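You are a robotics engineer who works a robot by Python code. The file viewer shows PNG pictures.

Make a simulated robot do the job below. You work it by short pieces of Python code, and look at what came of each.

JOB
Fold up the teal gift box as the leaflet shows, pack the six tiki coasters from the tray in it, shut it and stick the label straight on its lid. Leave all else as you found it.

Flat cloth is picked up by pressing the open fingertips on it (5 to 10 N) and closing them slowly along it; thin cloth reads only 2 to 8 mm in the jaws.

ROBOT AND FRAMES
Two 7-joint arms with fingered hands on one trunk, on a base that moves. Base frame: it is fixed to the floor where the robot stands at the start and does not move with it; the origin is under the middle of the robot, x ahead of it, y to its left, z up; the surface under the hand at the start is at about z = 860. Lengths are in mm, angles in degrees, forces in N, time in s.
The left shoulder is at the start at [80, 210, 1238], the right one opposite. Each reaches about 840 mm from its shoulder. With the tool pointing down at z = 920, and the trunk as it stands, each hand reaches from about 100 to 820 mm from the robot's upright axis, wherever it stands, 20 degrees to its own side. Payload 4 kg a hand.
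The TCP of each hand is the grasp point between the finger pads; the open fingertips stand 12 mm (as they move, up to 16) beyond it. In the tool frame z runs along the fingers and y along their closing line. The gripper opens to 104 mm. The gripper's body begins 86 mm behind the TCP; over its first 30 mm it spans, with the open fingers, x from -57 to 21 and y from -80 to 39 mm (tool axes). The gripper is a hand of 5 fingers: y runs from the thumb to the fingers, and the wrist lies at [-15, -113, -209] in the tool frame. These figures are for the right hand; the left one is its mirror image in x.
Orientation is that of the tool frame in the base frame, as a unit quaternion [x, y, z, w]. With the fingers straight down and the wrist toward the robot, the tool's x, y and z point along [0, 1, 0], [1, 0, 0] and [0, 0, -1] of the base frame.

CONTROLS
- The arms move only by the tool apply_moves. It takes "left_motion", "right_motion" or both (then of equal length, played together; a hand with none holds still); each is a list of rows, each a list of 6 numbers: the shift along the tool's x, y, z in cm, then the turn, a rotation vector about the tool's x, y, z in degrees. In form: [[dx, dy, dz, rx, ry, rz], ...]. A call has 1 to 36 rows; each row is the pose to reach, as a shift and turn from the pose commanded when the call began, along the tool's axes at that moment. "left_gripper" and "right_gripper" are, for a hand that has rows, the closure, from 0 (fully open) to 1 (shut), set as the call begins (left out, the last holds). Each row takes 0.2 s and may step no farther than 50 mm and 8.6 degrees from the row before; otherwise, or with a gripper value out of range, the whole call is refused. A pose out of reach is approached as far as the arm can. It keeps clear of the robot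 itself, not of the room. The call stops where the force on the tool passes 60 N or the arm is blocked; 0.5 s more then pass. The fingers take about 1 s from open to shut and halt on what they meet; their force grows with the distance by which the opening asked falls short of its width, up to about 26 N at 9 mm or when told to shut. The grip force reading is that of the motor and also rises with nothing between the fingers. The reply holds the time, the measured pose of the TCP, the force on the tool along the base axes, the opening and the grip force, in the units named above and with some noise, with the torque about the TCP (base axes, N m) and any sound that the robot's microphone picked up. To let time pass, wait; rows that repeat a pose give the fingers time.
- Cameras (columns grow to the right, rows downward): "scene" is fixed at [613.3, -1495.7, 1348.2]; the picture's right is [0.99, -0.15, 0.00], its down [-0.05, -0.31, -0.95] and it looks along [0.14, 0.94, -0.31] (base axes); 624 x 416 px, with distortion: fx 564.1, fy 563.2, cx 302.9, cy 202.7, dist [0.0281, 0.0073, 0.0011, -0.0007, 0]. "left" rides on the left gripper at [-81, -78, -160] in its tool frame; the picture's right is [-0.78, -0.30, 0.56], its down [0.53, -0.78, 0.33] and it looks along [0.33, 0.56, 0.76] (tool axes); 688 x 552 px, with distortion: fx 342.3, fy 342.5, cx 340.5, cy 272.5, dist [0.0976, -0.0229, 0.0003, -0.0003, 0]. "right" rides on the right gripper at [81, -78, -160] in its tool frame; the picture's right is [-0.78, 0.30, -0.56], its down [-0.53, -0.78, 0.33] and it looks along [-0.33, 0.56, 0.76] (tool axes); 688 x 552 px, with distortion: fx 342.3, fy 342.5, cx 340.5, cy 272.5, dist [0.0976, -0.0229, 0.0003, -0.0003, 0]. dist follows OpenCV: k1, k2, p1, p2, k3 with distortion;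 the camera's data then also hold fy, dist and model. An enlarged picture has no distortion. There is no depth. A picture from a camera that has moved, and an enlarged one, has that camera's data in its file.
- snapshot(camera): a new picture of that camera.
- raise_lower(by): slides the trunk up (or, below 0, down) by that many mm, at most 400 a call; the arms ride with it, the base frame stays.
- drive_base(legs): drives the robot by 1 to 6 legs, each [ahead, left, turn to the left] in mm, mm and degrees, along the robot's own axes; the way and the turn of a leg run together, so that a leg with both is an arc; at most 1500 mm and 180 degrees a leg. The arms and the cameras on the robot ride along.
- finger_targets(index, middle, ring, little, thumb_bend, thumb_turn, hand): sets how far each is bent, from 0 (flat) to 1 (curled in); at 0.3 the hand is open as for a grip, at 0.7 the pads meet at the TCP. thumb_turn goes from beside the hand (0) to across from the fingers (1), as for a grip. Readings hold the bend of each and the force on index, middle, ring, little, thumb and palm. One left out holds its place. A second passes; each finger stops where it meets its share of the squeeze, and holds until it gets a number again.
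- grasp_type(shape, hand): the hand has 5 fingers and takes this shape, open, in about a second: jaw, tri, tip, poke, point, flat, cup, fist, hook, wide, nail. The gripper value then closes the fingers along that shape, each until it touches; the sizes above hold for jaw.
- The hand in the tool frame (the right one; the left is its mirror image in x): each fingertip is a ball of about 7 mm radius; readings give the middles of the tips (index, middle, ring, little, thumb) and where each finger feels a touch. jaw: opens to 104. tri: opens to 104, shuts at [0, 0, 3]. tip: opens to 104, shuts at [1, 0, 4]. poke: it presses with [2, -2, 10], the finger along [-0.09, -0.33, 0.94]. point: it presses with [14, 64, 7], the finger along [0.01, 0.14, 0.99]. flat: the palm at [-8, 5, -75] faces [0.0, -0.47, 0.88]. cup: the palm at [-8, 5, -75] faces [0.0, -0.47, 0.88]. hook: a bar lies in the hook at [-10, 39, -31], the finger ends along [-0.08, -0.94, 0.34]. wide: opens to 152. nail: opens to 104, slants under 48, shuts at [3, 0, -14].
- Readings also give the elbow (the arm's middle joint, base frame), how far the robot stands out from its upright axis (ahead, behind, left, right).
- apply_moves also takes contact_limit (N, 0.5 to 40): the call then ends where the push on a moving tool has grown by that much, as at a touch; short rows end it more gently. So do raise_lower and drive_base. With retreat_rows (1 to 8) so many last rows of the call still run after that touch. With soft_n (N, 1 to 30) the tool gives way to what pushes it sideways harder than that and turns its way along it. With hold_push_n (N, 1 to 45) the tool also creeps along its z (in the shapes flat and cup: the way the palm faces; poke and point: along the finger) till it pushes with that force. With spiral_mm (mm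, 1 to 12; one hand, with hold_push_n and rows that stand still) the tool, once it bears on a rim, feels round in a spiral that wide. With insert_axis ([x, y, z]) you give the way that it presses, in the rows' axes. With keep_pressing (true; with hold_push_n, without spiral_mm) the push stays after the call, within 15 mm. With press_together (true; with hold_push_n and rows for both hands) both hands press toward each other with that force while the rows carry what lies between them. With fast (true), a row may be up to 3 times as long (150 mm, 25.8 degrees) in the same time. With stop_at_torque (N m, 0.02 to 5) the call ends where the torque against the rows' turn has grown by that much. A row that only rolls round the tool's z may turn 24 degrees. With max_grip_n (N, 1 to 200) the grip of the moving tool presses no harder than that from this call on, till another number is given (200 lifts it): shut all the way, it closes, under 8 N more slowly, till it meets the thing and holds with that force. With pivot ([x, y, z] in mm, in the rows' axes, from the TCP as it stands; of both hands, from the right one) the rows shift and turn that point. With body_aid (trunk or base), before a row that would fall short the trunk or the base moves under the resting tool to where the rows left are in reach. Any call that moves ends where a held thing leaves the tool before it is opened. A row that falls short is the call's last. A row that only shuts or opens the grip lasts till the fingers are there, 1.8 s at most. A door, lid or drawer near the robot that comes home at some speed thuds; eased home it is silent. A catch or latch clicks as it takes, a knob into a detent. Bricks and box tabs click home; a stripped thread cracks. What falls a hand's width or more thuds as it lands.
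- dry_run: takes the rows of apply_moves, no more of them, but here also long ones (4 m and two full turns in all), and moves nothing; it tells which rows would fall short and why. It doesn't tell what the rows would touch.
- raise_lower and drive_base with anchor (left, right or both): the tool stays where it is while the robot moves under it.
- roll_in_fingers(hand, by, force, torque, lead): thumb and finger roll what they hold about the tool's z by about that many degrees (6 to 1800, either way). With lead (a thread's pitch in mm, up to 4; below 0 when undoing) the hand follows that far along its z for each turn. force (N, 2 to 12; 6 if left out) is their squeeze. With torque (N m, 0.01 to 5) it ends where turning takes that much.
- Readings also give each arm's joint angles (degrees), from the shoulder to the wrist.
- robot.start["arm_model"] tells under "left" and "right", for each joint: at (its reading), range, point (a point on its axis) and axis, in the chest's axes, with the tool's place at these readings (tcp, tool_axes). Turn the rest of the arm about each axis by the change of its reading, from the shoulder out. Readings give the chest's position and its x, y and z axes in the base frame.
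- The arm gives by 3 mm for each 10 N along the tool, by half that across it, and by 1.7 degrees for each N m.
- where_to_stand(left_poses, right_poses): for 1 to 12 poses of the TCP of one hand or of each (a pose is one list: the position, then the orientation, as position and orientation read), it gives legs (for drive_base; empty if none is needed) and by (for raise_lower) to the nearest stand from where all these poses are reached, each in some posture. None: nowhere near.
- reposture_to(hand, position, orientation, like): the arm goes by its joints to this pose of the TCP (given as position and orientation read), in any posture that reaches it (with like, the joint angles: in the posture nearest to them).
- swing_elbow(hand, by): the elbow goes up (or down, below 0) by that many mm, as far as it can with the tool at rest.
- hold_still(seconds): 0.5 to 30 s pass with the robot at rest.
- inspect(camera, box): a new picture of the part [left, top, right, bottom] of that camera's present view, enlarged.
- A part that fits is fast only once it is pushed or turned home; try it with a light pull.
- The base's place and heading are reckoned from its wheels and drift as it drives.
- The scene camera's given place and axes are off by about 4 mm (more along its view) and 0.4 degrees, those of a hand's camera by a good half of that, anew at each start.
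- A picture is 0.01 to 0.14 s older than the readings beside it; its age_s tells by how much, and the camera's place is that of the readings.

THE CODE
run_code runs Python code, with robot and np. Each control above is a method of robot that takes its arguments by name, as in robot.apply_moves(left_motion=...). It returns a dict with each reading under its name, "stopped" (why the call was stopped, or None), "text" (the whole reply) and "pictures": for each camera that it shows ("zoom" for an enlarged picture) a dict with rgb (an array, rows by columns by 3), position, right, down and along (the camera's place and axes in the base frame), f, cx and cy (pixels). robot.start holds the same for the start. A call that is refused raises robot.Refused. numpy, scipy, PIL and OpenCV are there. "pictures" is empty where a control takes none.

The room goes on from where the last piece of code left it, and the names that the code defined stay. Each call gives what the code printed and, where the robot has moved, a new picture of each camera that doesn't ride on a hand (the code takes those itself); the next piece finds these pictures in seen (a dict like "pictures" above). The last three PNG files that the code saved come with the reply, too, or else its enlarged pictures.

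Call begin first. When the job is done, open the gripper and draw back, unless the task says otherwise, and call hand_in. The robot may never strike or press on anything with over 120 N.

Request:
begin()

```text
The code runs in /workdir/runs/start0.
time_s: 0.0
left_position: [485.2, 136.9, 1047.2]
left_orientation: [0.707, 0.707, 0.0, 0.0]
left_ft_force: [0.6, 0.0, -0.5]
left_ft_torque: [-0.01, 0.0, -0.03]
left_gripper_width: 103.5
left_grasp_force: 0.1
left_shape: jaw
left_bend: [0.3, 0.3, 0.3, 0.3, 0.3, 0.97]
left_finger forces: [0.0, 0.0, 0.0, 0.0, 0.0, 0.1]
left_fingertips: [[-5.9, 57.8, 4.0], [10.8, 59.2, 3.6], [28.3, 59.1, 0.7], [42.4, 57.0, -19.4], [0.8, -59.5, 2.3]]
left_joint angles: [-6.7, 37.1, -5.3, 113.4, -4.4, -113.9, 8.9]
left_elbow: [245.1, 192.6, 984.2]
right_position: [510.8, -298.2, 988.0]
right_orientation: [0.707, 0.707, 0.0, -0.001]
right_ft_force: [0.9, -0.2, 0.7]
right_ft_torque: [0.04, -0.01, 0.01]
right_gripper_width: 103.7
right_grasp_force: 0.0
right_shape: jaw
right_bend: [0.3, 0.3, 0.3, 0.3, 0.3, 0.97]
right_finger forces: [0.1, 0.0, 0.1, 0.0, 0.0, 0.0]
right_fingertips: [[5.4, 57.5, 3.3], [-11.7, 58.7, 3.8], [-27.7, 59.0, -0.1], [-43.3, 57.3, -19.5], [0.2, -59.2, 2.0]]
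right_joint angles: [9.3, 31.3, 10.9, 104.9, 6.7, -100.6, -17.1]
right_elbow: [219.4, -229.3, 969.7]
trunk travel left (down, up): [-613.0, 227.0]
robot x, y, heading: [-1.9, -0.2, -0.2]
stands out: [588.0, 270.0, 281.0, 360.0]
chest position: [3.2, -1.0, 1238.3]
chest axes: [[1.0, 0.0, -0.0025], [0.0, 1.0, 0.0004], [0.0025, -0.0004, 1.0]]
at 0 s; pictures: scene
```

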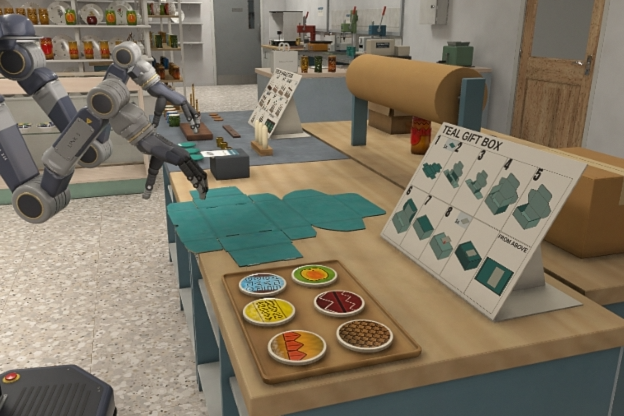

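```python
from PIL import Image
import json
def save(p, name, s=1):
    im=Image.fromarray(p['rgb'])
    if s!=1: im=im.resize((int(im.width*s),int(im.height*s)),Image.LANCZOS)
    im.save(name)
r=robot.inspect(camera='scene',box=[375,115,595,325]); save(r['pictures']['zoom'],'leaf.png')
print({k:(v if k!='rgb' else v.shape) for k,v in r['pictures']['zoom'].items()})
L=robot.snapshot(camera='left')['pictures']['left']; save(L,'L.png')
R=robot.snapshot(camera='right')['pictures']['right']; save(R,'R.png')
print({k:(v if k!='rgb' else v.shape) for k,v in L.items()})
print(robot.start.keys())
print(robot.start['arm_model'])
```

```text
{'position': array([  613.3, -1495.7,  1348.2]), 'right': array([ 0.9886, -0.1503,  0.    ]), 'down': array([-0.0466, -0.3068, -0.9506]), 'along': array([ 0.1428,  0.9398, -0.3104]), 'f': 1111.7, 'cx': -10.6, 'cy': 172.9, 'age_s': 0.123, 'rgb': (414, 624, 3)}
{'position': array([ 408.1,   56.1, 1205.8]), 'right': array([-0.2979, -0.7761, -0.5557]), 'down': array([-0.7773,  0.5351, -0.3307]), 'along': array([ 0.5541,  0.3335, -0.7627]), 'f': 342.3, 'cx': 340.5, 'cy': 272.5, 'fy': 342.5, 'dist': array([ 0.0976, -0.0229,  0.0003, -0.0003,  0.    ]), 'model': 'radial', 'age_s': 0.039, 'rgb': (552, 688, 3)}
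dict_keys(['stopped', 'text', 'time_s', 'left_position', 'left_orientation', 'left_ft_force', 'left_ft_torque', 'left_gripper_width', 'left_grasp_force', 'left_shape', 'left_bend', 'left_finger forces', 'left_fingertips', 'left_joint angles', 'left_elbow', 'right_position', 'right_orientation', 'right_ft_force', 'right_ft_torque', 'right_gripper_width', 'right_grasp_force', 'right_shape', 'right_bend', 'right_finger forces', 'right_fingertips', 'right_joint angles', 'right_elbow', 'trunk travel left (down, up)', 'robot x, y, heading', 'stands out', 'chest position', 'chest axes', 'pictures', 'arm_model'])
{'left': {'at': [-6.72, 37.07, -5.34, 113.4, -4.39, -113.89, 8.94], 'range': [[-107.0, 107.0], [-66.0, 124.0], [-147.0, 147.0], [2.0, 147.0], [-164.0, 164.0], [-115.0, 115.0], [-172.0, 172.0]], 'point': [[76.7, 210.5, 70.2], [76.9, 210.5, 0.2], [130.9, 204.1, -71.5], [241.5, 192.9, -250.7], [269.8, 182.1, -157.5], [366.6, 153.1, 19.8], [408.9, 153.1, -36.0]], 'axis': [[-0.0025, 0.0004, 1.0], [-0.1171, -0.9931, 0.0001], [-0.6007, 0.0709, 0.7964], [-0.1901, -0.9802, -0.0562], [-0.4742, 0.1418, -0.8689], [-0.1238, -0.9879, -0.0936], [-0.605, 0.0003, 0.7962]], 'slides': [False, False, False, False, False, False, False], 'tcp': [480.9, 138.1, -189.0], 'tool_axes': [[0.0, 1.0, -0.0004], [1.0, 0.0, 0.004], [0.004, -0.0004, -1.0]]}, 'right': {'at': [9.31, 31.29, 10.89, 104.95, 6.66, -100.61, -17.09], 'range': [[-107.0, 107.0], [-66.0, 124.0], [-147.0, 147.0], [2.0, 147.0], [-164.0, 164.0], [-115.0, 115.0], [-172.0, 172.0]], 'point': [[76.7, -209.5, 70.4], [76.9, -209.5, 0.4], [123.2, -217.1, -76.4], [215.3, -228.4, -265.8], [262.4, -252.9, -183.4], [392.2, -311.9, -37.5], [434.6, -311.9, -93.3]], 'axis': [[0.0025, -0.0004, -1.0], [-0.1617, -0.9868, 0.0], [0.5147, -0.0843, -0.8532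], [-0.3179, -0.943, -0.0986], [0.6366, -0.2894, 0.7149], [-0.2343, -0.9557, -0.1782], [0.6049, 0.0001, -0.7963]], 'slides': [False, False, False, False, False, False, False], 'tcp': [506.5, -296.9, -246.3], 'tool_axes': [[0.0003, 1.0, 0.0004], [1.0, -0.0003, 0.0039], [0.0039, 0.0004, -1.0]]}}
at 0 s; pictures: leaf.png, L.png, R.png
```

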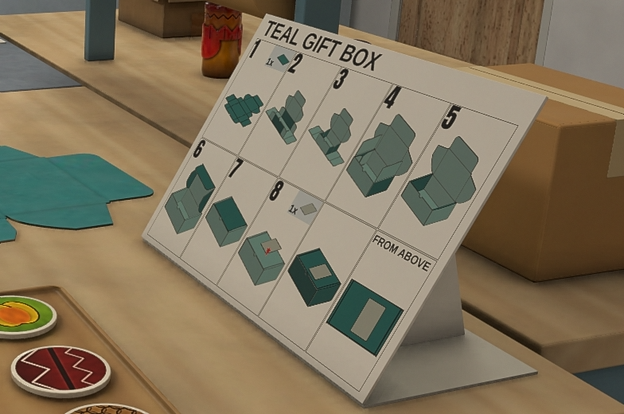

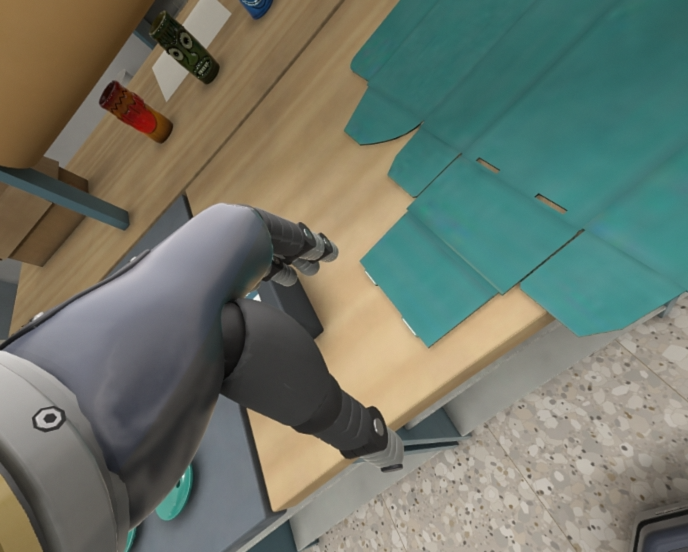

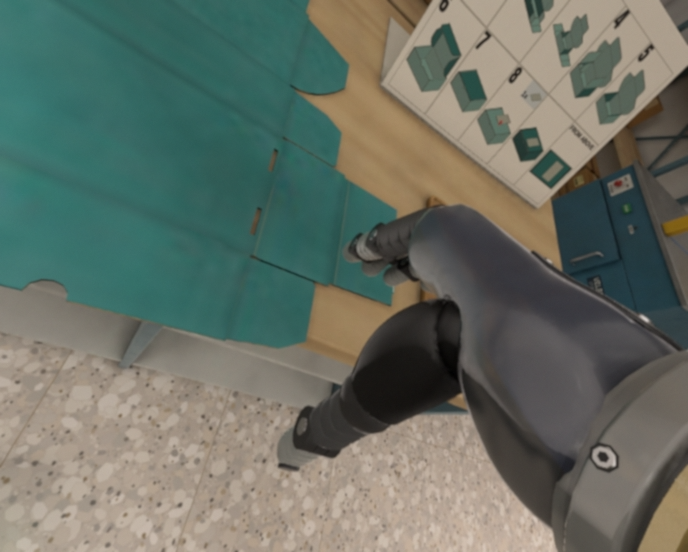

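```python
import cv2
from scipy.spatial.transform import Rotation as Rot
def cam_axes(p): return np.array([p['right'],p['down'],p['along']])
def proj(p,P):
    P=np.atleast_2d(np.array(P,float)); c=(P-p['position'])@cam_axes(p).T
    x=c[:,0]/c[:,2]; y=c[:,1]/c[:,2]
    if 'dist' in p:
        k1,k2,p1,p2,k3=p['dist']; r2=x*x+y*y; d=1+k1*r2+k2*r2**2+k3*r2**3
        x,y=x*d+2*p1*x*y+p2*(r2+2*x*x), y*d+p1*(r2+2*y*y)+2*p2*x*y
    return np.stack([p['f']*x+p['cx'],p.get('fy',p['f'])*y+p['cy']],1)
def ray(p,uv):
    u,v=uv
    K=np.array([[p['f'],0,p['cx']],[0,p.get('fy',p['f']),p['cy']],[0,0,1]])
    xy=cv2.undistortPoints(np.array([[[u,v]]],float),K,np.array(p.get('dist',np.zeros(5)),float))[0,0]
    d=np.array([xy[0],xy[1],1])@cam_axes(p); return d/np.linalg.norm(d)
def onz(p,uv,z=860):
    d=ray(p,uv); t=(z-p['position'][2])/d[2]; return p['position']+t*d
def tri(obs):
    A=np.zeros((3,3));b=np.zeros(3)
    for p,uv in obs:
        d=ray(p,uv);M=np.eye(3)-np.outer(d,d);A+=M;b+=M@p['position']
    X=np.linalg.solve(A,b)
    return X,[round(float(np.linalg.norm(np.cross(X-p['position'],ray(p,uv)))),1) for p,uv in obs]
def plane_view(p,o,ex,ey,w,h,s=1.0):
    # image col along ex, row along ey
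    uu,vv=np.meshgrid(np.arange(int(w*s))/s,np.arange(int(h*s))/s)
    P=np.array(o,float)+uu[...,None]*np.array(ex,float)+vv[...,None]*np.array(ey,float)
    Pf=P.reshape(-1,3)
    q=proj(p,Pf)
    c=(Pf-p['position'])@cam_axes(p).T
    bad=(c[:,2]<1)|((c[:,0]**2+c[:,1]**2)>2.0*c[:,2]**2)
    q[bad]=-100
    q=q.reshape(uu.shape+(2,)).astype(np.float32)
    return cv2.remap(p['rgb'],q[...,0],q[...,1],cv2.INTER_CUBIC)
def ortho(p,x0,x1,y0,y1,z=860,s=1.0,grid=50):
    # top view: up = +x, left = +y
    im=plane_view(p,[x1,y1,z],[0,-1,0],[-1,0,0],y1-y0,x1-x0,s).copy()
    if grid:
        for x in range(int(np.ceil(x0/grid))*grid,int(x1)+1,grid):
            r=int((x1-x)*s); cv2.line(im,(0,r),(8,r),(255,0,0),1); cv2.putText(im,str(x),(10,r+4),0,0.4,(255,0,0),1)
            for y in range(int(np.ceil(y0/grid))*grid,int(y1)+1,grid):
                c=int((y1-y)*s); cv2.drawMarker(im,(c,r),(255,0,0),0,5,1)
        for y in range(int(np.ceil(y0/grid))*grid,int(y1)+1,grid):
            c=int((y1-y)*s); cv2.putText(im,str(y),(c-12,12),0,0.4,(255,0,0),1)
    return im
def sv(a,n): Image.fromarray(a).save(n)
S=robot.start['pictures']['scene']
r=robot.inspect(camera='scene',box=[410,130,500,190]); save(r['pictures']['zoom'],'a.png',1.5)
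r=robot.inspect(camera='scene',box=[475,150,575,240]); save(r['pictures']['zoom'],'b.png',1.5)
r=robot.inspect(camera='right',box=[400,0,680,210]); save(r['pictures']['zoom'],'c.png',1.5)
```

```text
at 0 s; pictures: a.png, b.png, c.png
```

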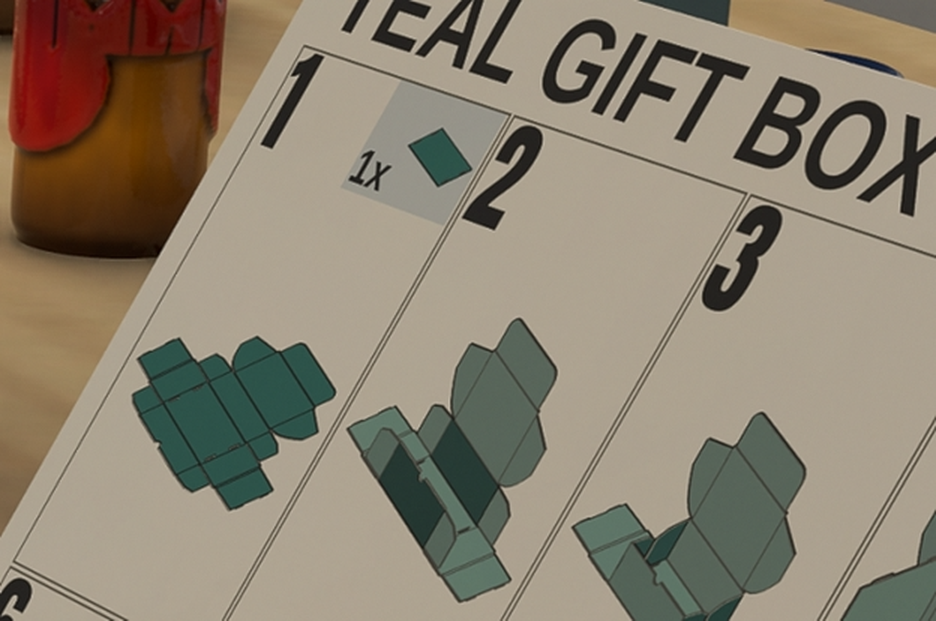

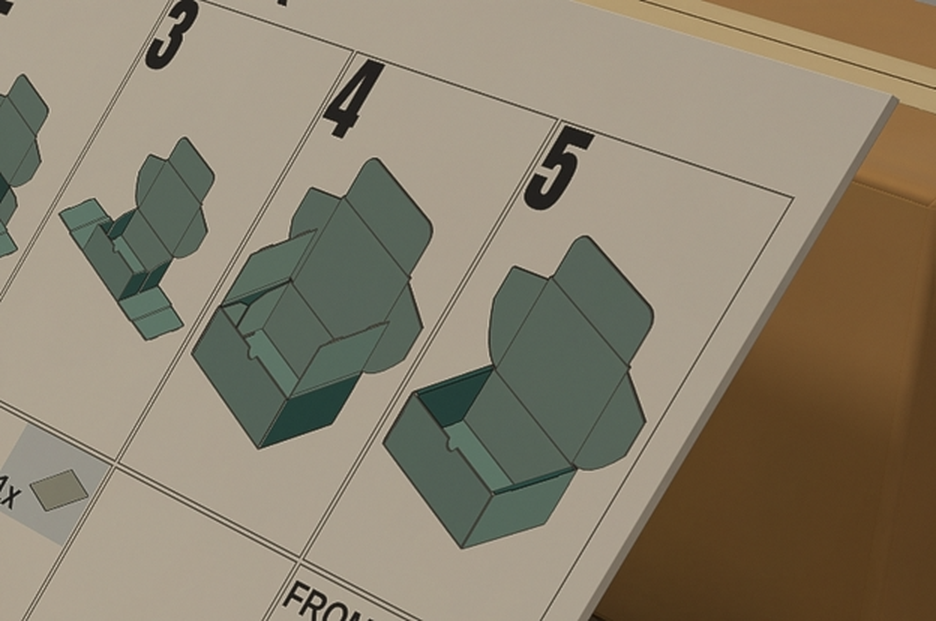

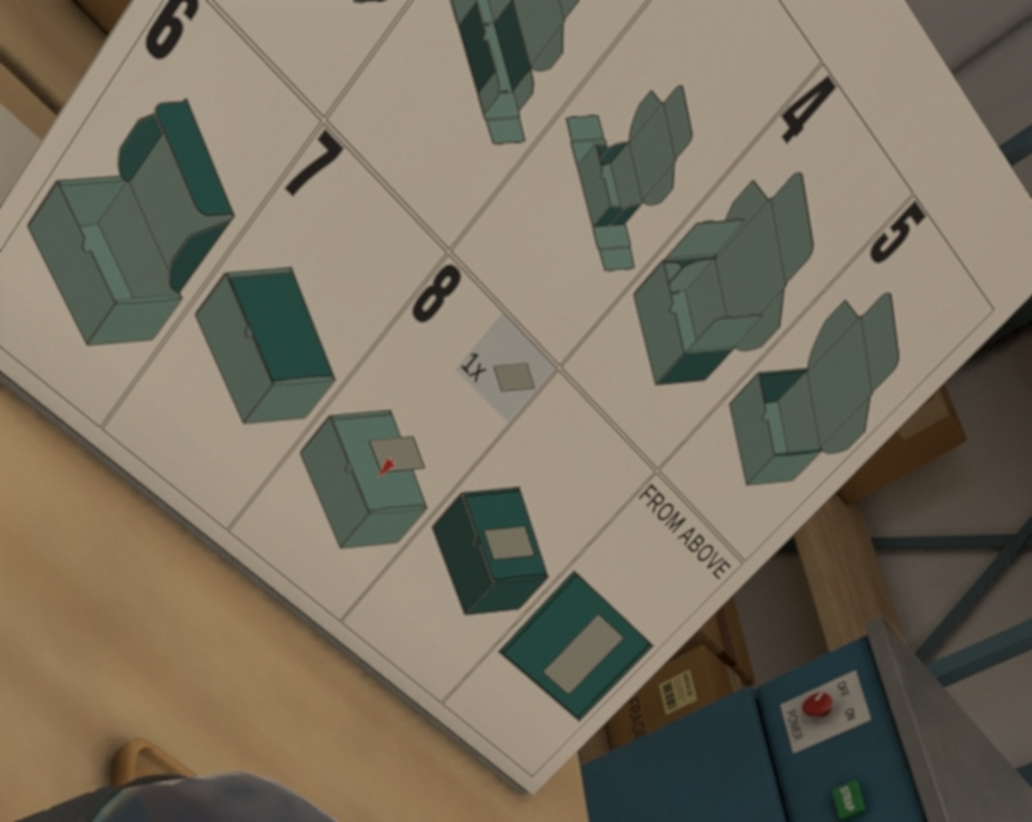

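```python
sv(ortho(L,350,1050,-450,400,s=1.2),'a.png')
sv(ortho(R,350,1050,-650,200,s=1.2),'b.png')
sv(ortho(S,350,1200,-1000,600,s=0.8,grid=100),'c.png')
```

```text
at 0 s; pictures: a.png, b.png, c.png
```

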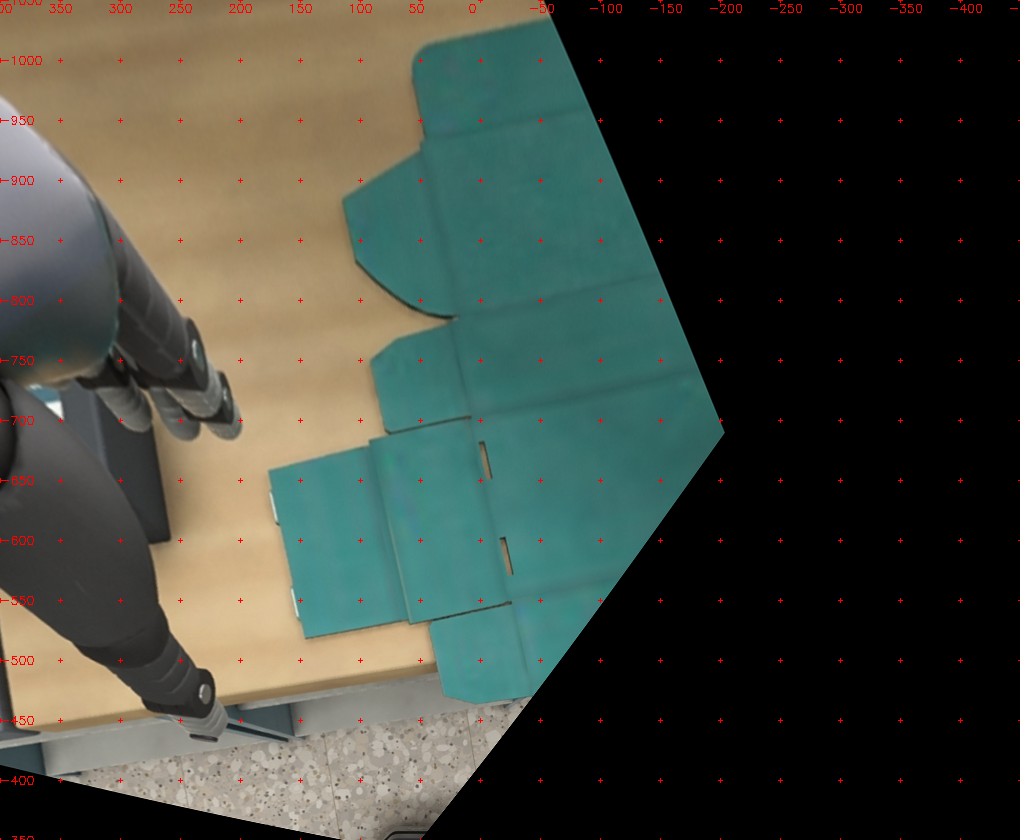

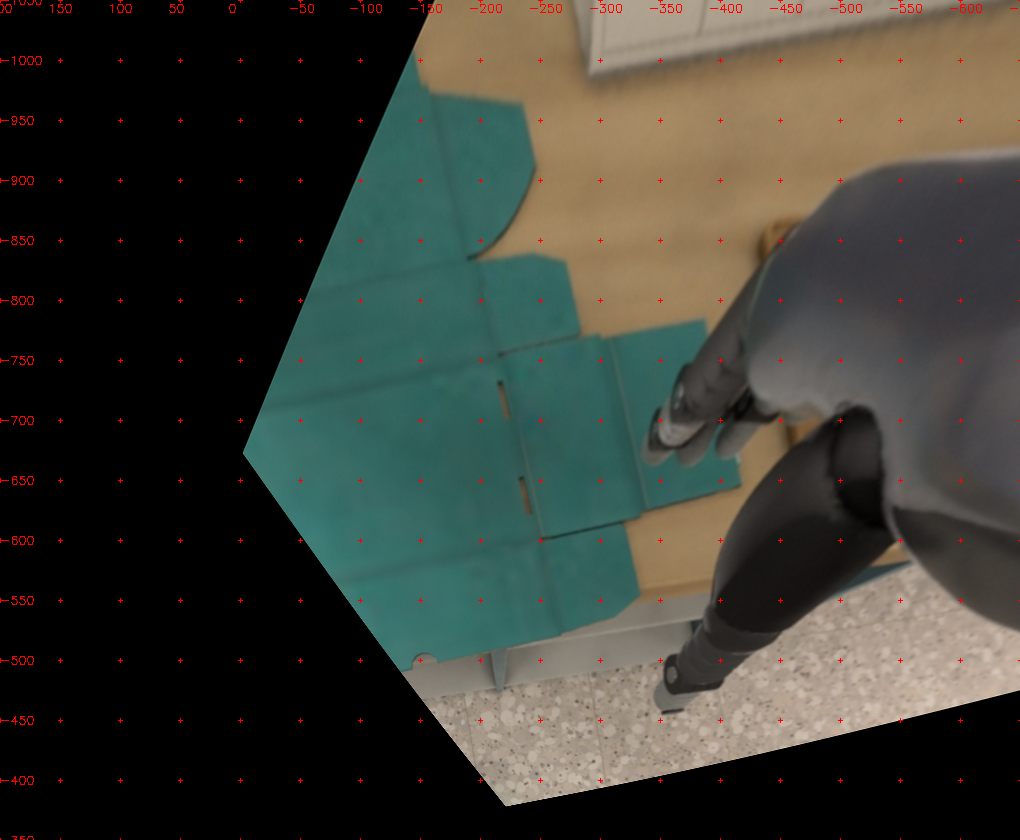

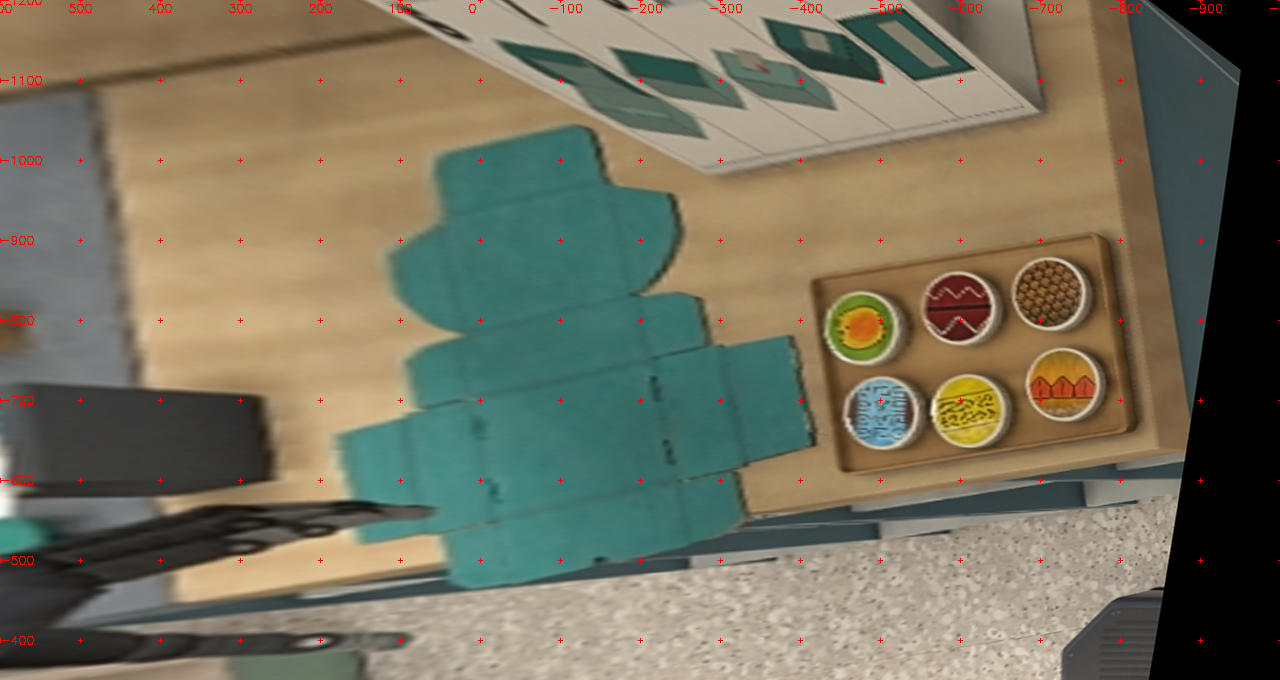

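```python
from scipy.spatial.transform import Slerp
np.set_printoptions(precision=1,suppress=True,linewidth=160)
st={'last':robot.start}
cmd={}
def meas(h,r=None):
    r=r or st['last']; return np.array(r[h+'_position'],float),Rot.from_quat(r[h+'_orientation'])
for h in('left','right'): cmd[h]=meas(h)
def upd(r):
    if 'left_position' in r: st['last']=r
    return r
def sync(h=None):
    for k in ([h] if h else ['left','right']): cmd[k]=meas(k)
def brief(r,hs=('left','right')):
    for h in hs:
        p,Q=meas(h,r)
        print(h[0].upper(),'p',p,'cmd-p',cmd[h][0]-p,'dR %.1f'%np.degrees((cmd[h][1]*Q.inv()).magnitude()),'F',np.array(r[h+'_ft_force']),'w',r[h+'_gripper_width'],'ff',np.array(r[h+'_finger forces']))
    if r.get('stopped'): print('STOPPED:',r['stopped'])
    extra=[l for l in r['text'].split('\n') if l and not l.startswith(('left_','right_','time_s','trunk travel','robot x','stands out','chest'))]
    if extra: print('  >>',' | '.join(extra))
def interp(start,wps,step=30,astep=7):
    out=[];p0,R0=start
    for p1,R1 in wps:
        p1=np.array(p1,float)
        n=max(1,int(np.ceil(max(np.linalg.norm(p1-p0)/step,np.degrees((R1*R0.inv()).magnitude())/astep))))
        sl=Slerp([0,1],Rot.concatenate([R0,R1]))
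        for i in range(1,n+1): out.append((p0+(p1-p0)*i/n,sl(i/n)))
        p0,R0=p1,R1
    return out
def rows_of(start,poses):
    p0,R0=start
    return [list(map(float,np.r_[R0.inv().apply(p-p0)/10,np.degrees((R0.inv()*Q).as_rotvec())])) for p,Q in poses]
def play(paths,grip=None,quiet=False,**kw):
    n=max(len(v) for v in paths.values())
    paths={h:v+[v[-1]]*(n-len(v)) for h,v in paths.items()}
    r=None
    for i in range(0,n,36):
        a=dict(kw)
        for h,v in paths.items():
            a[h+'_motion']=rows_of(cmd[h],v[i:i+36])
            if grip and h in grip and i==0: a[h+'_gripper']=grip[h]
        r=upd(robot.apply_moves(**a))
        bad=bool(r.get('stopped')) or 'short' in r['text']
        for h,v in paths.items():
            if bad or 'hold_push_n' in kw or 'soft_n' in kw: cmd[h]=meas(h)
            else: cmd[h]=v[i:i+36][-1]
        if bad: break
    if not quiet or bad: brief(r,list(paths))
    return r
def go(h,p=None,Q=None,step=30,astep=7,grip=None,hold=0,**kw):
    p=cmd[h][0] if p is None else np.array(p,float); Q=cmd[h][1] if Q is None else Q
    pa=interp(cmd[h],[(p,Q)],step,astep); pa+= [pa[-1]]*hold
    return play({h:pa},grip={h:grip} if grip is not None else None,**kw)
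def dry(h,wps):
    r=robot.dry_run(**{h+'_motion':rows_of(cmd[h],wps)}); return r['text']
R0=Rot.from_matrix(np.array([[0,1,0],[1,0,0],[0,0,-1]],float).T)
def Rz(a): return Rot.from_euler('z',a,degrees=True)
def Ry(a): return Rot.from_euler('y',a,degrees=True)
def Rx(a): return Rot.from_euler('x',a,degrees=True)
def snap(c):
    r=robot.snapshot(camera=c); return r['pictures'][c]
def zoom(c,box):
    return robot.inspect(camera=c,box=[int(b) for b in box])['pictures']['zoom']
print(dry('left',[([500,380,1150],Rz(0)*R0)]))
print(dry('right',[([600,-450,1150],Ry(-25)*R0)]))
r=play({'left':interp(cmd['left'],[([500,430,1130],R0)]),'right':interp(cmd['right'],[([650,-560,1130],Ry(-25)*R0)])})
print(r['text'])
L=snap('left');R=snap('right');save(L,'L.png');save(R,'R.png')
```

```text
every row is in reach
left fingertips at the last pose, as now bent (base frame): [[558.0, 375.0, 1146.0], [559.0, 392.0, 1145.0], [560.0, 409.0, 1149.0], [557.0, 424.0, 1168.0], [441.0, 381.0, 1147.0]]
every row is in reach
right fingertips at the last pose, as now bent (base frame): [[653.0, -443.0, 1173.0], [655.0, -460.0, 1173.0], [653.0, -477.0, 1176.0], [643.0, -492.0, 1193.0], [547.0, -449.0, 1124.0]]
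L p [ 497.3  430.1 1129.4] cmd-p [ 2.7 -0.1  0.6] dR 0.1 F [ 0.4 -0.2  0.8] w 103.5 ff [0.  0.1 0.  0.  0.1 0. ]
R p [ 647.2 -555.5 1130.3] cmd-p [ 2.8 -4.5 -0.3] dR 0.2 F [-0.7 -0.6  0.4] w 103.5 ff [0.  0.1 0.  0.  0.  0. ]
  >> left joints allow a turn about the tool's z of: [70.0, -150.0] | right joints allow a turn about the tool's z of: [130.0, -40.0]
time_s: 3.4
left_position: [497.3, 430.1, 1129.4]
left_orientation: [0.707, 0.707, 0.0, -0.001]
left_ft_force: [0.4, -0.2, 0.8]
left_ft_torque: [-0.01, -0.01, 0.0]
left_gripper_width: 103.5
left_grasp_force: 0.0
left_shape: jaw
left_bend: [0.3, 0.3, 0.3, 0.3, 0.3, 0.97]
left_finger forces: [0.0, 0.1, 0.0, 0.0, 0.1, 0.0]
left_fingertips: [[-5.9, 57.8, 4.0], [10.8, 59.2, 3.6], [28.3, 59.1, 0.7], [42.4, 57.0, -19.4], [0.8, -59.5, 2.3]]
left_joint angles: [-0.7, 81.4, 58.9, 90.1, -40.1, -110.8, -66.2]
left_elbow: [373.1, 190.2, 1184.9]
right_position: [647.2, -555.5, 1130.3]
right_orientation: [0.69, 0.69, 0.154, 0.154]
right_ft_force: [-0.7, -0.6, 0.4]
right_ft_torque: [0.02, 0.01, 0.06]
right_gripper_width: 103.5
right_grasp_force: 0.0
right_shape: jaw
right_bend: [0.3, 0.3, 0.3, 0.3, 0.3, 0.97]
right_finger forces: [0.0, 0.1, 0.0, 0.0, 0.0, 0.0]
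right_fingertips: [[5.4, 57.5, 3.3], [-11.7, 58.7, 3.8], [-27.7, 59.0, -0.1], [-43.3, 57.3, -19.5], [0.2, -59.2, 2.0]]
right_joint angles: [34.6, 68.7, 21.6, 53.4, 24.7, -76.7, -47.2]
right_elbow: [311.7, -360.1, 1110.9]
left joints allow a turn about the tool's z of: [70.0, -150.0]
right joints allow a turn about the tool's z of: [130.0, -40.0]
trunk travel left (down, up): [-613.0, 227.0]
robot x, y, heading: [-1.9, -0.2, -0.2]
stands out: [712.0, 270.0, 493.0, 620.0]
chest position: [3.8, -0.6, 1240.0]
chest axes: [[1.0, 0.0, -0.0031], [0.0, 1.0, 0.0005], [0.0031, -0.0005, 1.0]]
at 3 s; pictures: scene, L.png, R.png
```

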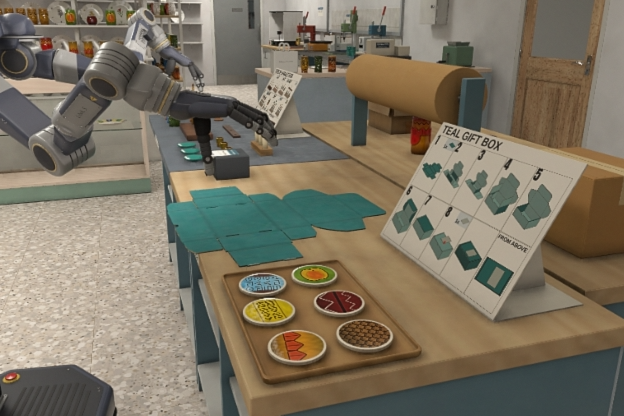

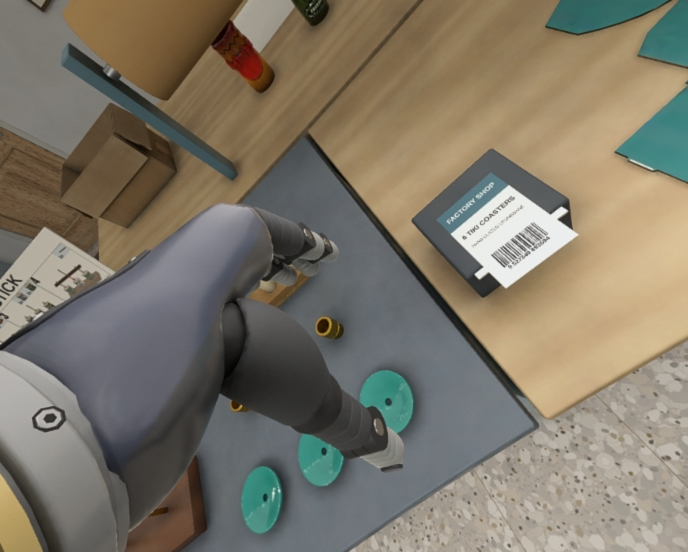

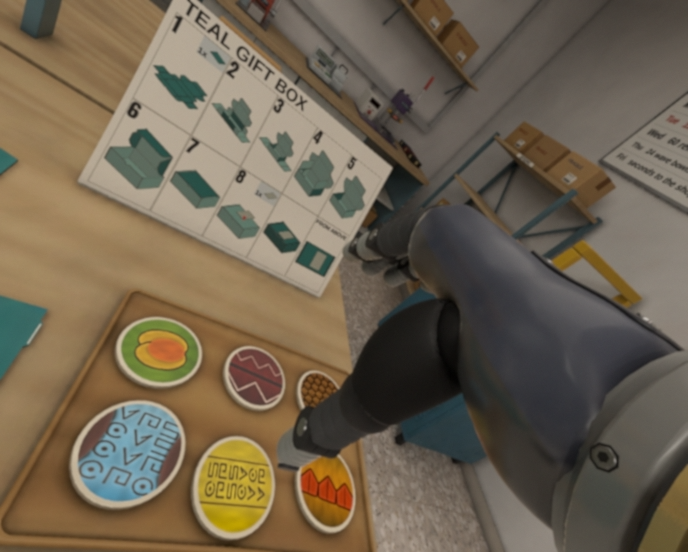

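```python
Z=zoom('right',[70,0,400,300])
src_R=np.float32([[175,-5],[392,168],[321,297],[79,182]])
def re(p0,p1,uv):
    d=ray(p0,uv); return proj(p1,p0['position']+d*400)[0]
Z1=zoom('right',[70,0,270,230]);Z2=zoom('right',[200,90,400,300])
W,H=1500,1000
outs=[]
for Zk in (Z1,Z2):
    src=np.float32([re(R,Zk,uv) for uv in src_R])
    M=cv2.getPerspectiveTransform(src,np.float32([[0,0],[W,0],[W,H],[0,H]]))
    outs.append(cv2.warpPerspective(Zk['rgb'],M,(W,H),flags=cv2.INTER_CUBIC))
o=outs[0].copy(); m=outs[1].sum(2)>0; m=cv2.erode(m.astype(np.uint8),np.ones((9,9)))>0; o[m]=outs[1][m]
sv(o,'a.png')
save(zoom('left',[400,140,590,310]),'b.png')
save(zoom('scene',[190,130,280,190]),'c.png')
```

```text
at 3 s; pictures: a.png, b.png, c.png
```

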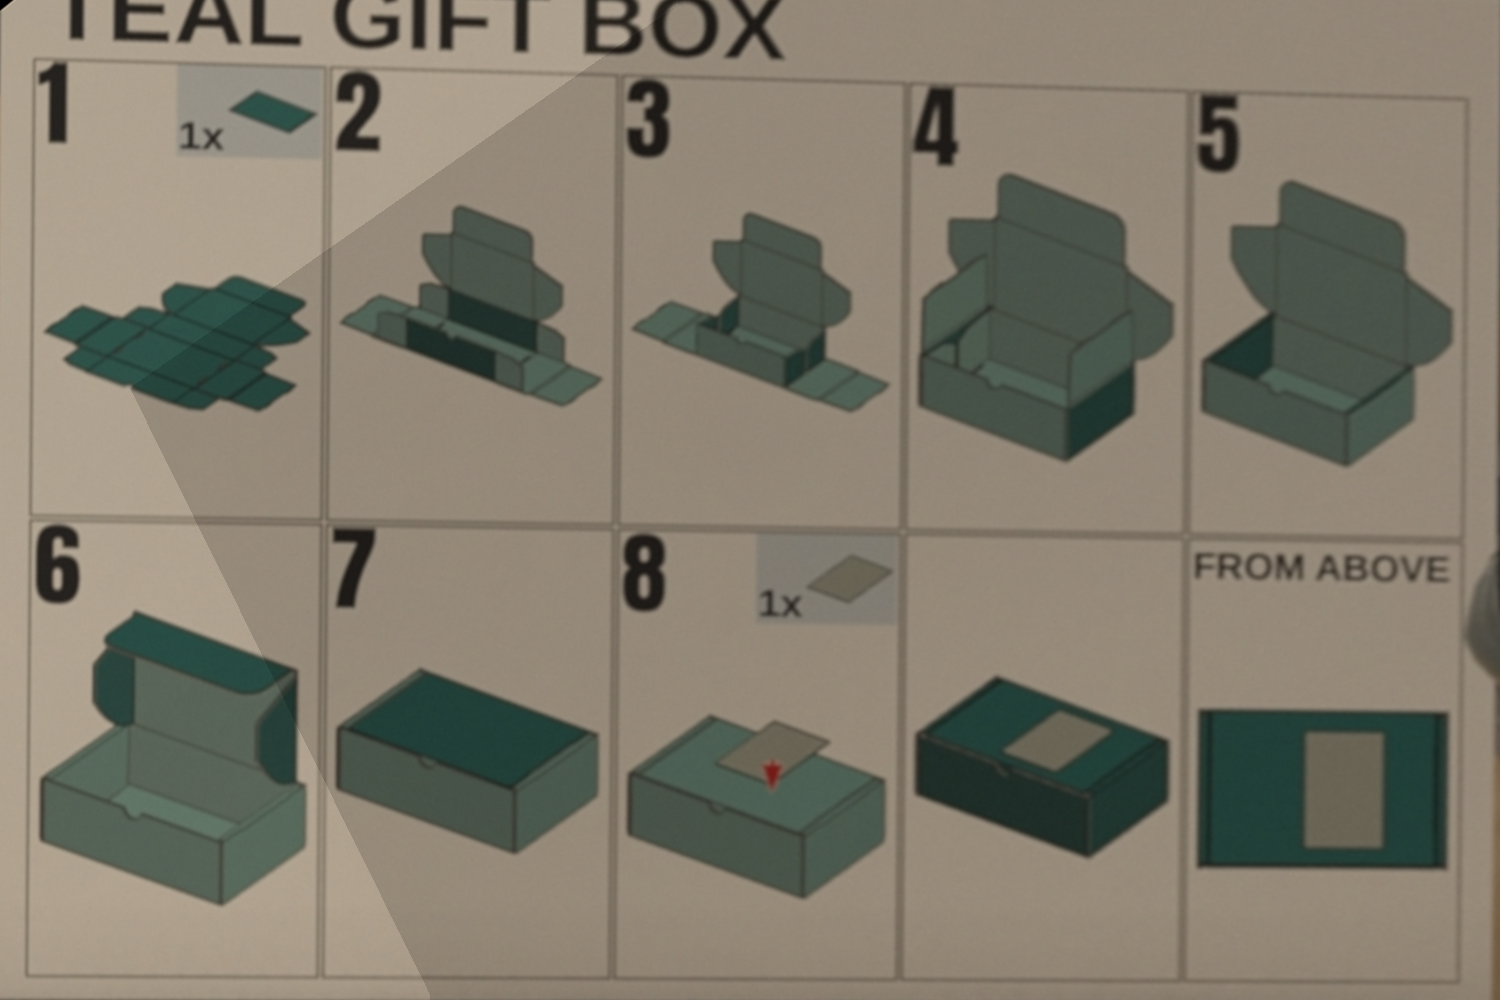

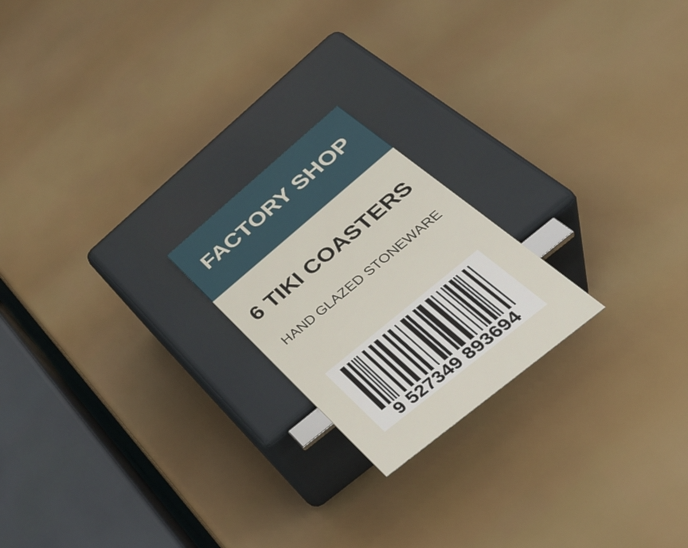

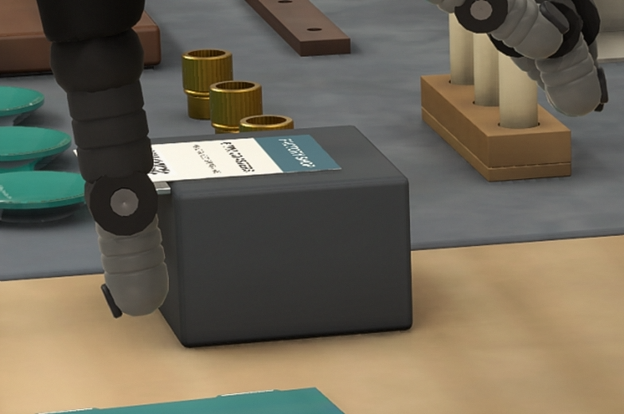

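```python
r=play({'left':interp(cmd['left'],[([560,130,1100],R0)]),'right':interp(cmd['right'],[([600,-330,1100],R0)])})
r=upd(robot.hold_still(seconds=0.5));brief(r)
L=snap('left');R=snap('right');save(L,'L.png');save(R,'R.png')
a=ortho(L,420,1080,-450,220,z=862,s=1.5);b=ortho(R,420,1080,-450,220,z=862,s=1.5)
sv(a,'a.png');sv(b,'b.png')
```

```text
L p [ 560.5  132.9 1098.9] cmd-p [-0.5 -2.9  1.1] dR 0.1 F [-0.3 -0.7  0.2] w 103.5 ff [0.  0.  0.1 0.1 0.  0. ]
R p [ 600.2 -330.  1099.6] cmd-p [-0.2  0.   0.4] dR 0.4 F [-0.3 -0.1 -0.8] w 103.5 ff [0. 0. 0. 0. 0. 0.]
  >> left joints allow a turn about the tool's z of: [130.0, -120.0] | right joints allow a turn about the tool's z of: [120.0, -90.0]
L p [ 560.5  132.8 1099. ] cmd-p [-0.5 -2.8  1. ] dR 0.1 F [0.4 0.  0.7] w 103.5 ff [0.  0.  0.  0.1 0.  0. ]
R p [ 600.2 -330.  1099.5] cmd-p [-0.2  0.   0.5] dR 0.4 F [1.  0.2 1.1] w 103.5 ff [0.  0.  0.  0.1 0.  0. ]
at 7 s; pictures: scene, R.png, a.png, b.png
```

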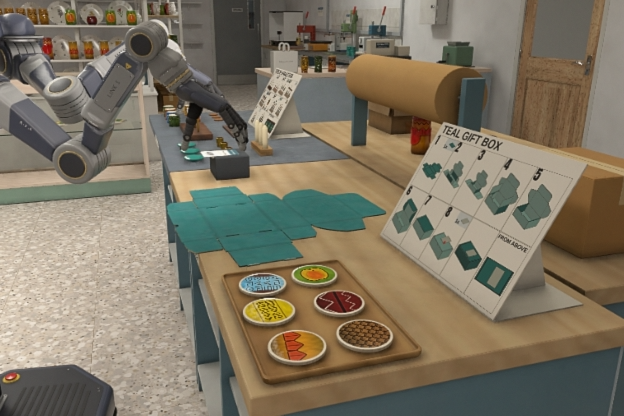

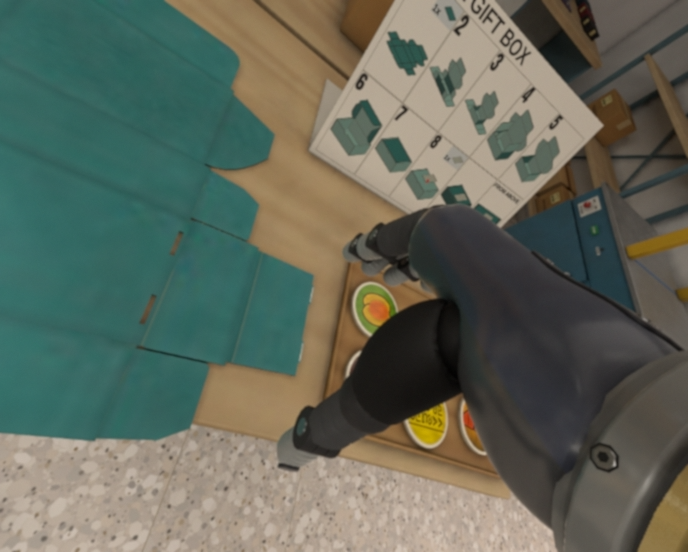

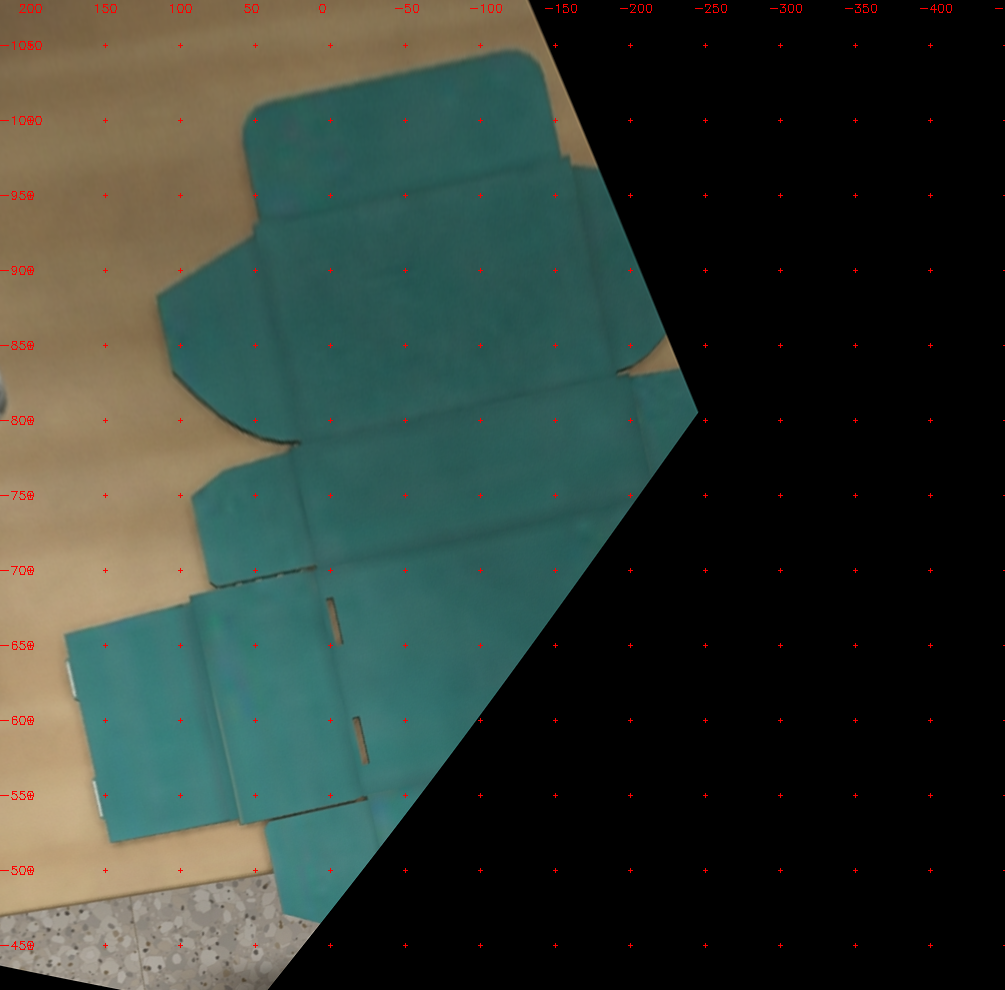

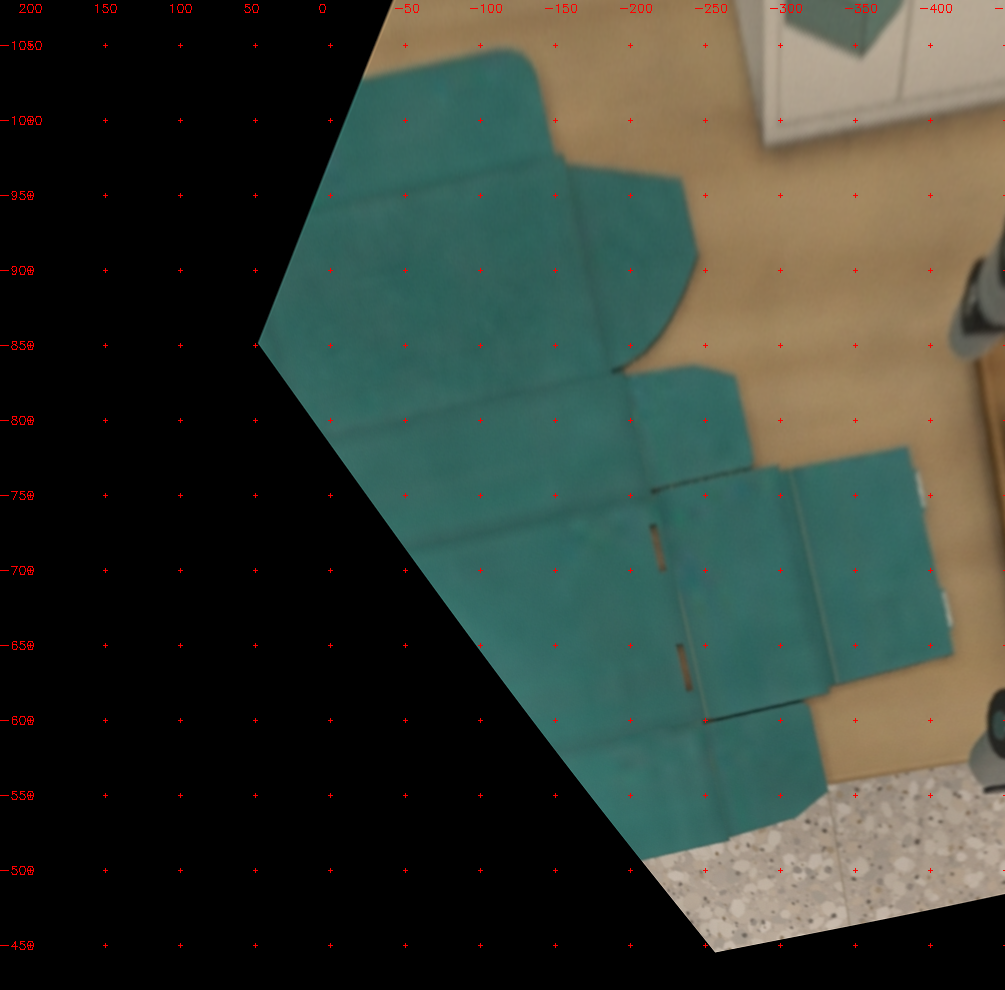

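```python
BX={'o':np.array([650.3,-119.8,860.]),'th':12.4}
def B(a,b,z=0): return BX['o']+Rz(BX['th']).apply([a,b,z])
def Binv(P): return Rz(-BX['th']).apply(np.array(P,float)-BX['o'])
def BR(Q): return Rz(BX['th'])*Q
def bortho(p,a0,a1,b0,b1,z=2,s=2.0,grid=20,lab=40):
    ea=Rz(BX['th']).apply([1,0,0]);eb=Rz(BX['th']).apply([0,1,0])
    im=plane_view(p,B(a1,b1,z),-eb,-ea,b1-b0,a1-a0,s).copy()
    return bgrid(im,a0,a1,b0,b1,s,grid,lab)
def bgrid(im,a0,a1,b0,b1,s,grid=20,lab=40):
    if grid:
        for x in range(int(np.ceil(a0/grid))*grid,int(a1)+1,grid):
            r=int((a1-x)*s)
            if x%lab==0: cv2.putText(im,str(x),(2,r+4),0,0.4,(255,255,0),1)
            for y in range(int(np.ceil(b0/grid))*grid,int(b1)+1,grid):
                cv2.circle(im,(int((b1-y)*s),r),1,(255,0,0),-1)
        for y in range(int(np.ceil(b0/lab))*lab,int(b1)+1,lab):
            cv2.putText(im,str(y),(int((b1-y)*s)-12,12),0,0.4,(255,255,0),1)
    return im
a=bortho(L,-200,420,-320,320,grid=0);b=bortho(R,-200,420,-320,320,grid=0)
o=a.copy();o[:,640:]=b[:,640:]
m=o.sum(2)==0;o[m]=np.maximum(a,b)[m]
sv(bgrid(o,-200,420,-320,320,2),'a.png')
def zat(c,p,P,half=60):
    u,v=proj(p,P)[0];W,H=p['rgb'].shape[1],p['rgb'].shape[0]
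    hv=half*H/W
    u=np.clip(u,half,W-half);v=np.clip(v,hv,H-hv)
    return zoom(c,[u-half,v-hv,u+half,v+hv])
save(zat('left',L,B(0,220),100),'b.png',1.5)
save(zoom('scene',[160,180,330,280]),'c.png',2)
```

```text
at 7 s; pictures: a.png, b.png, c.png
```

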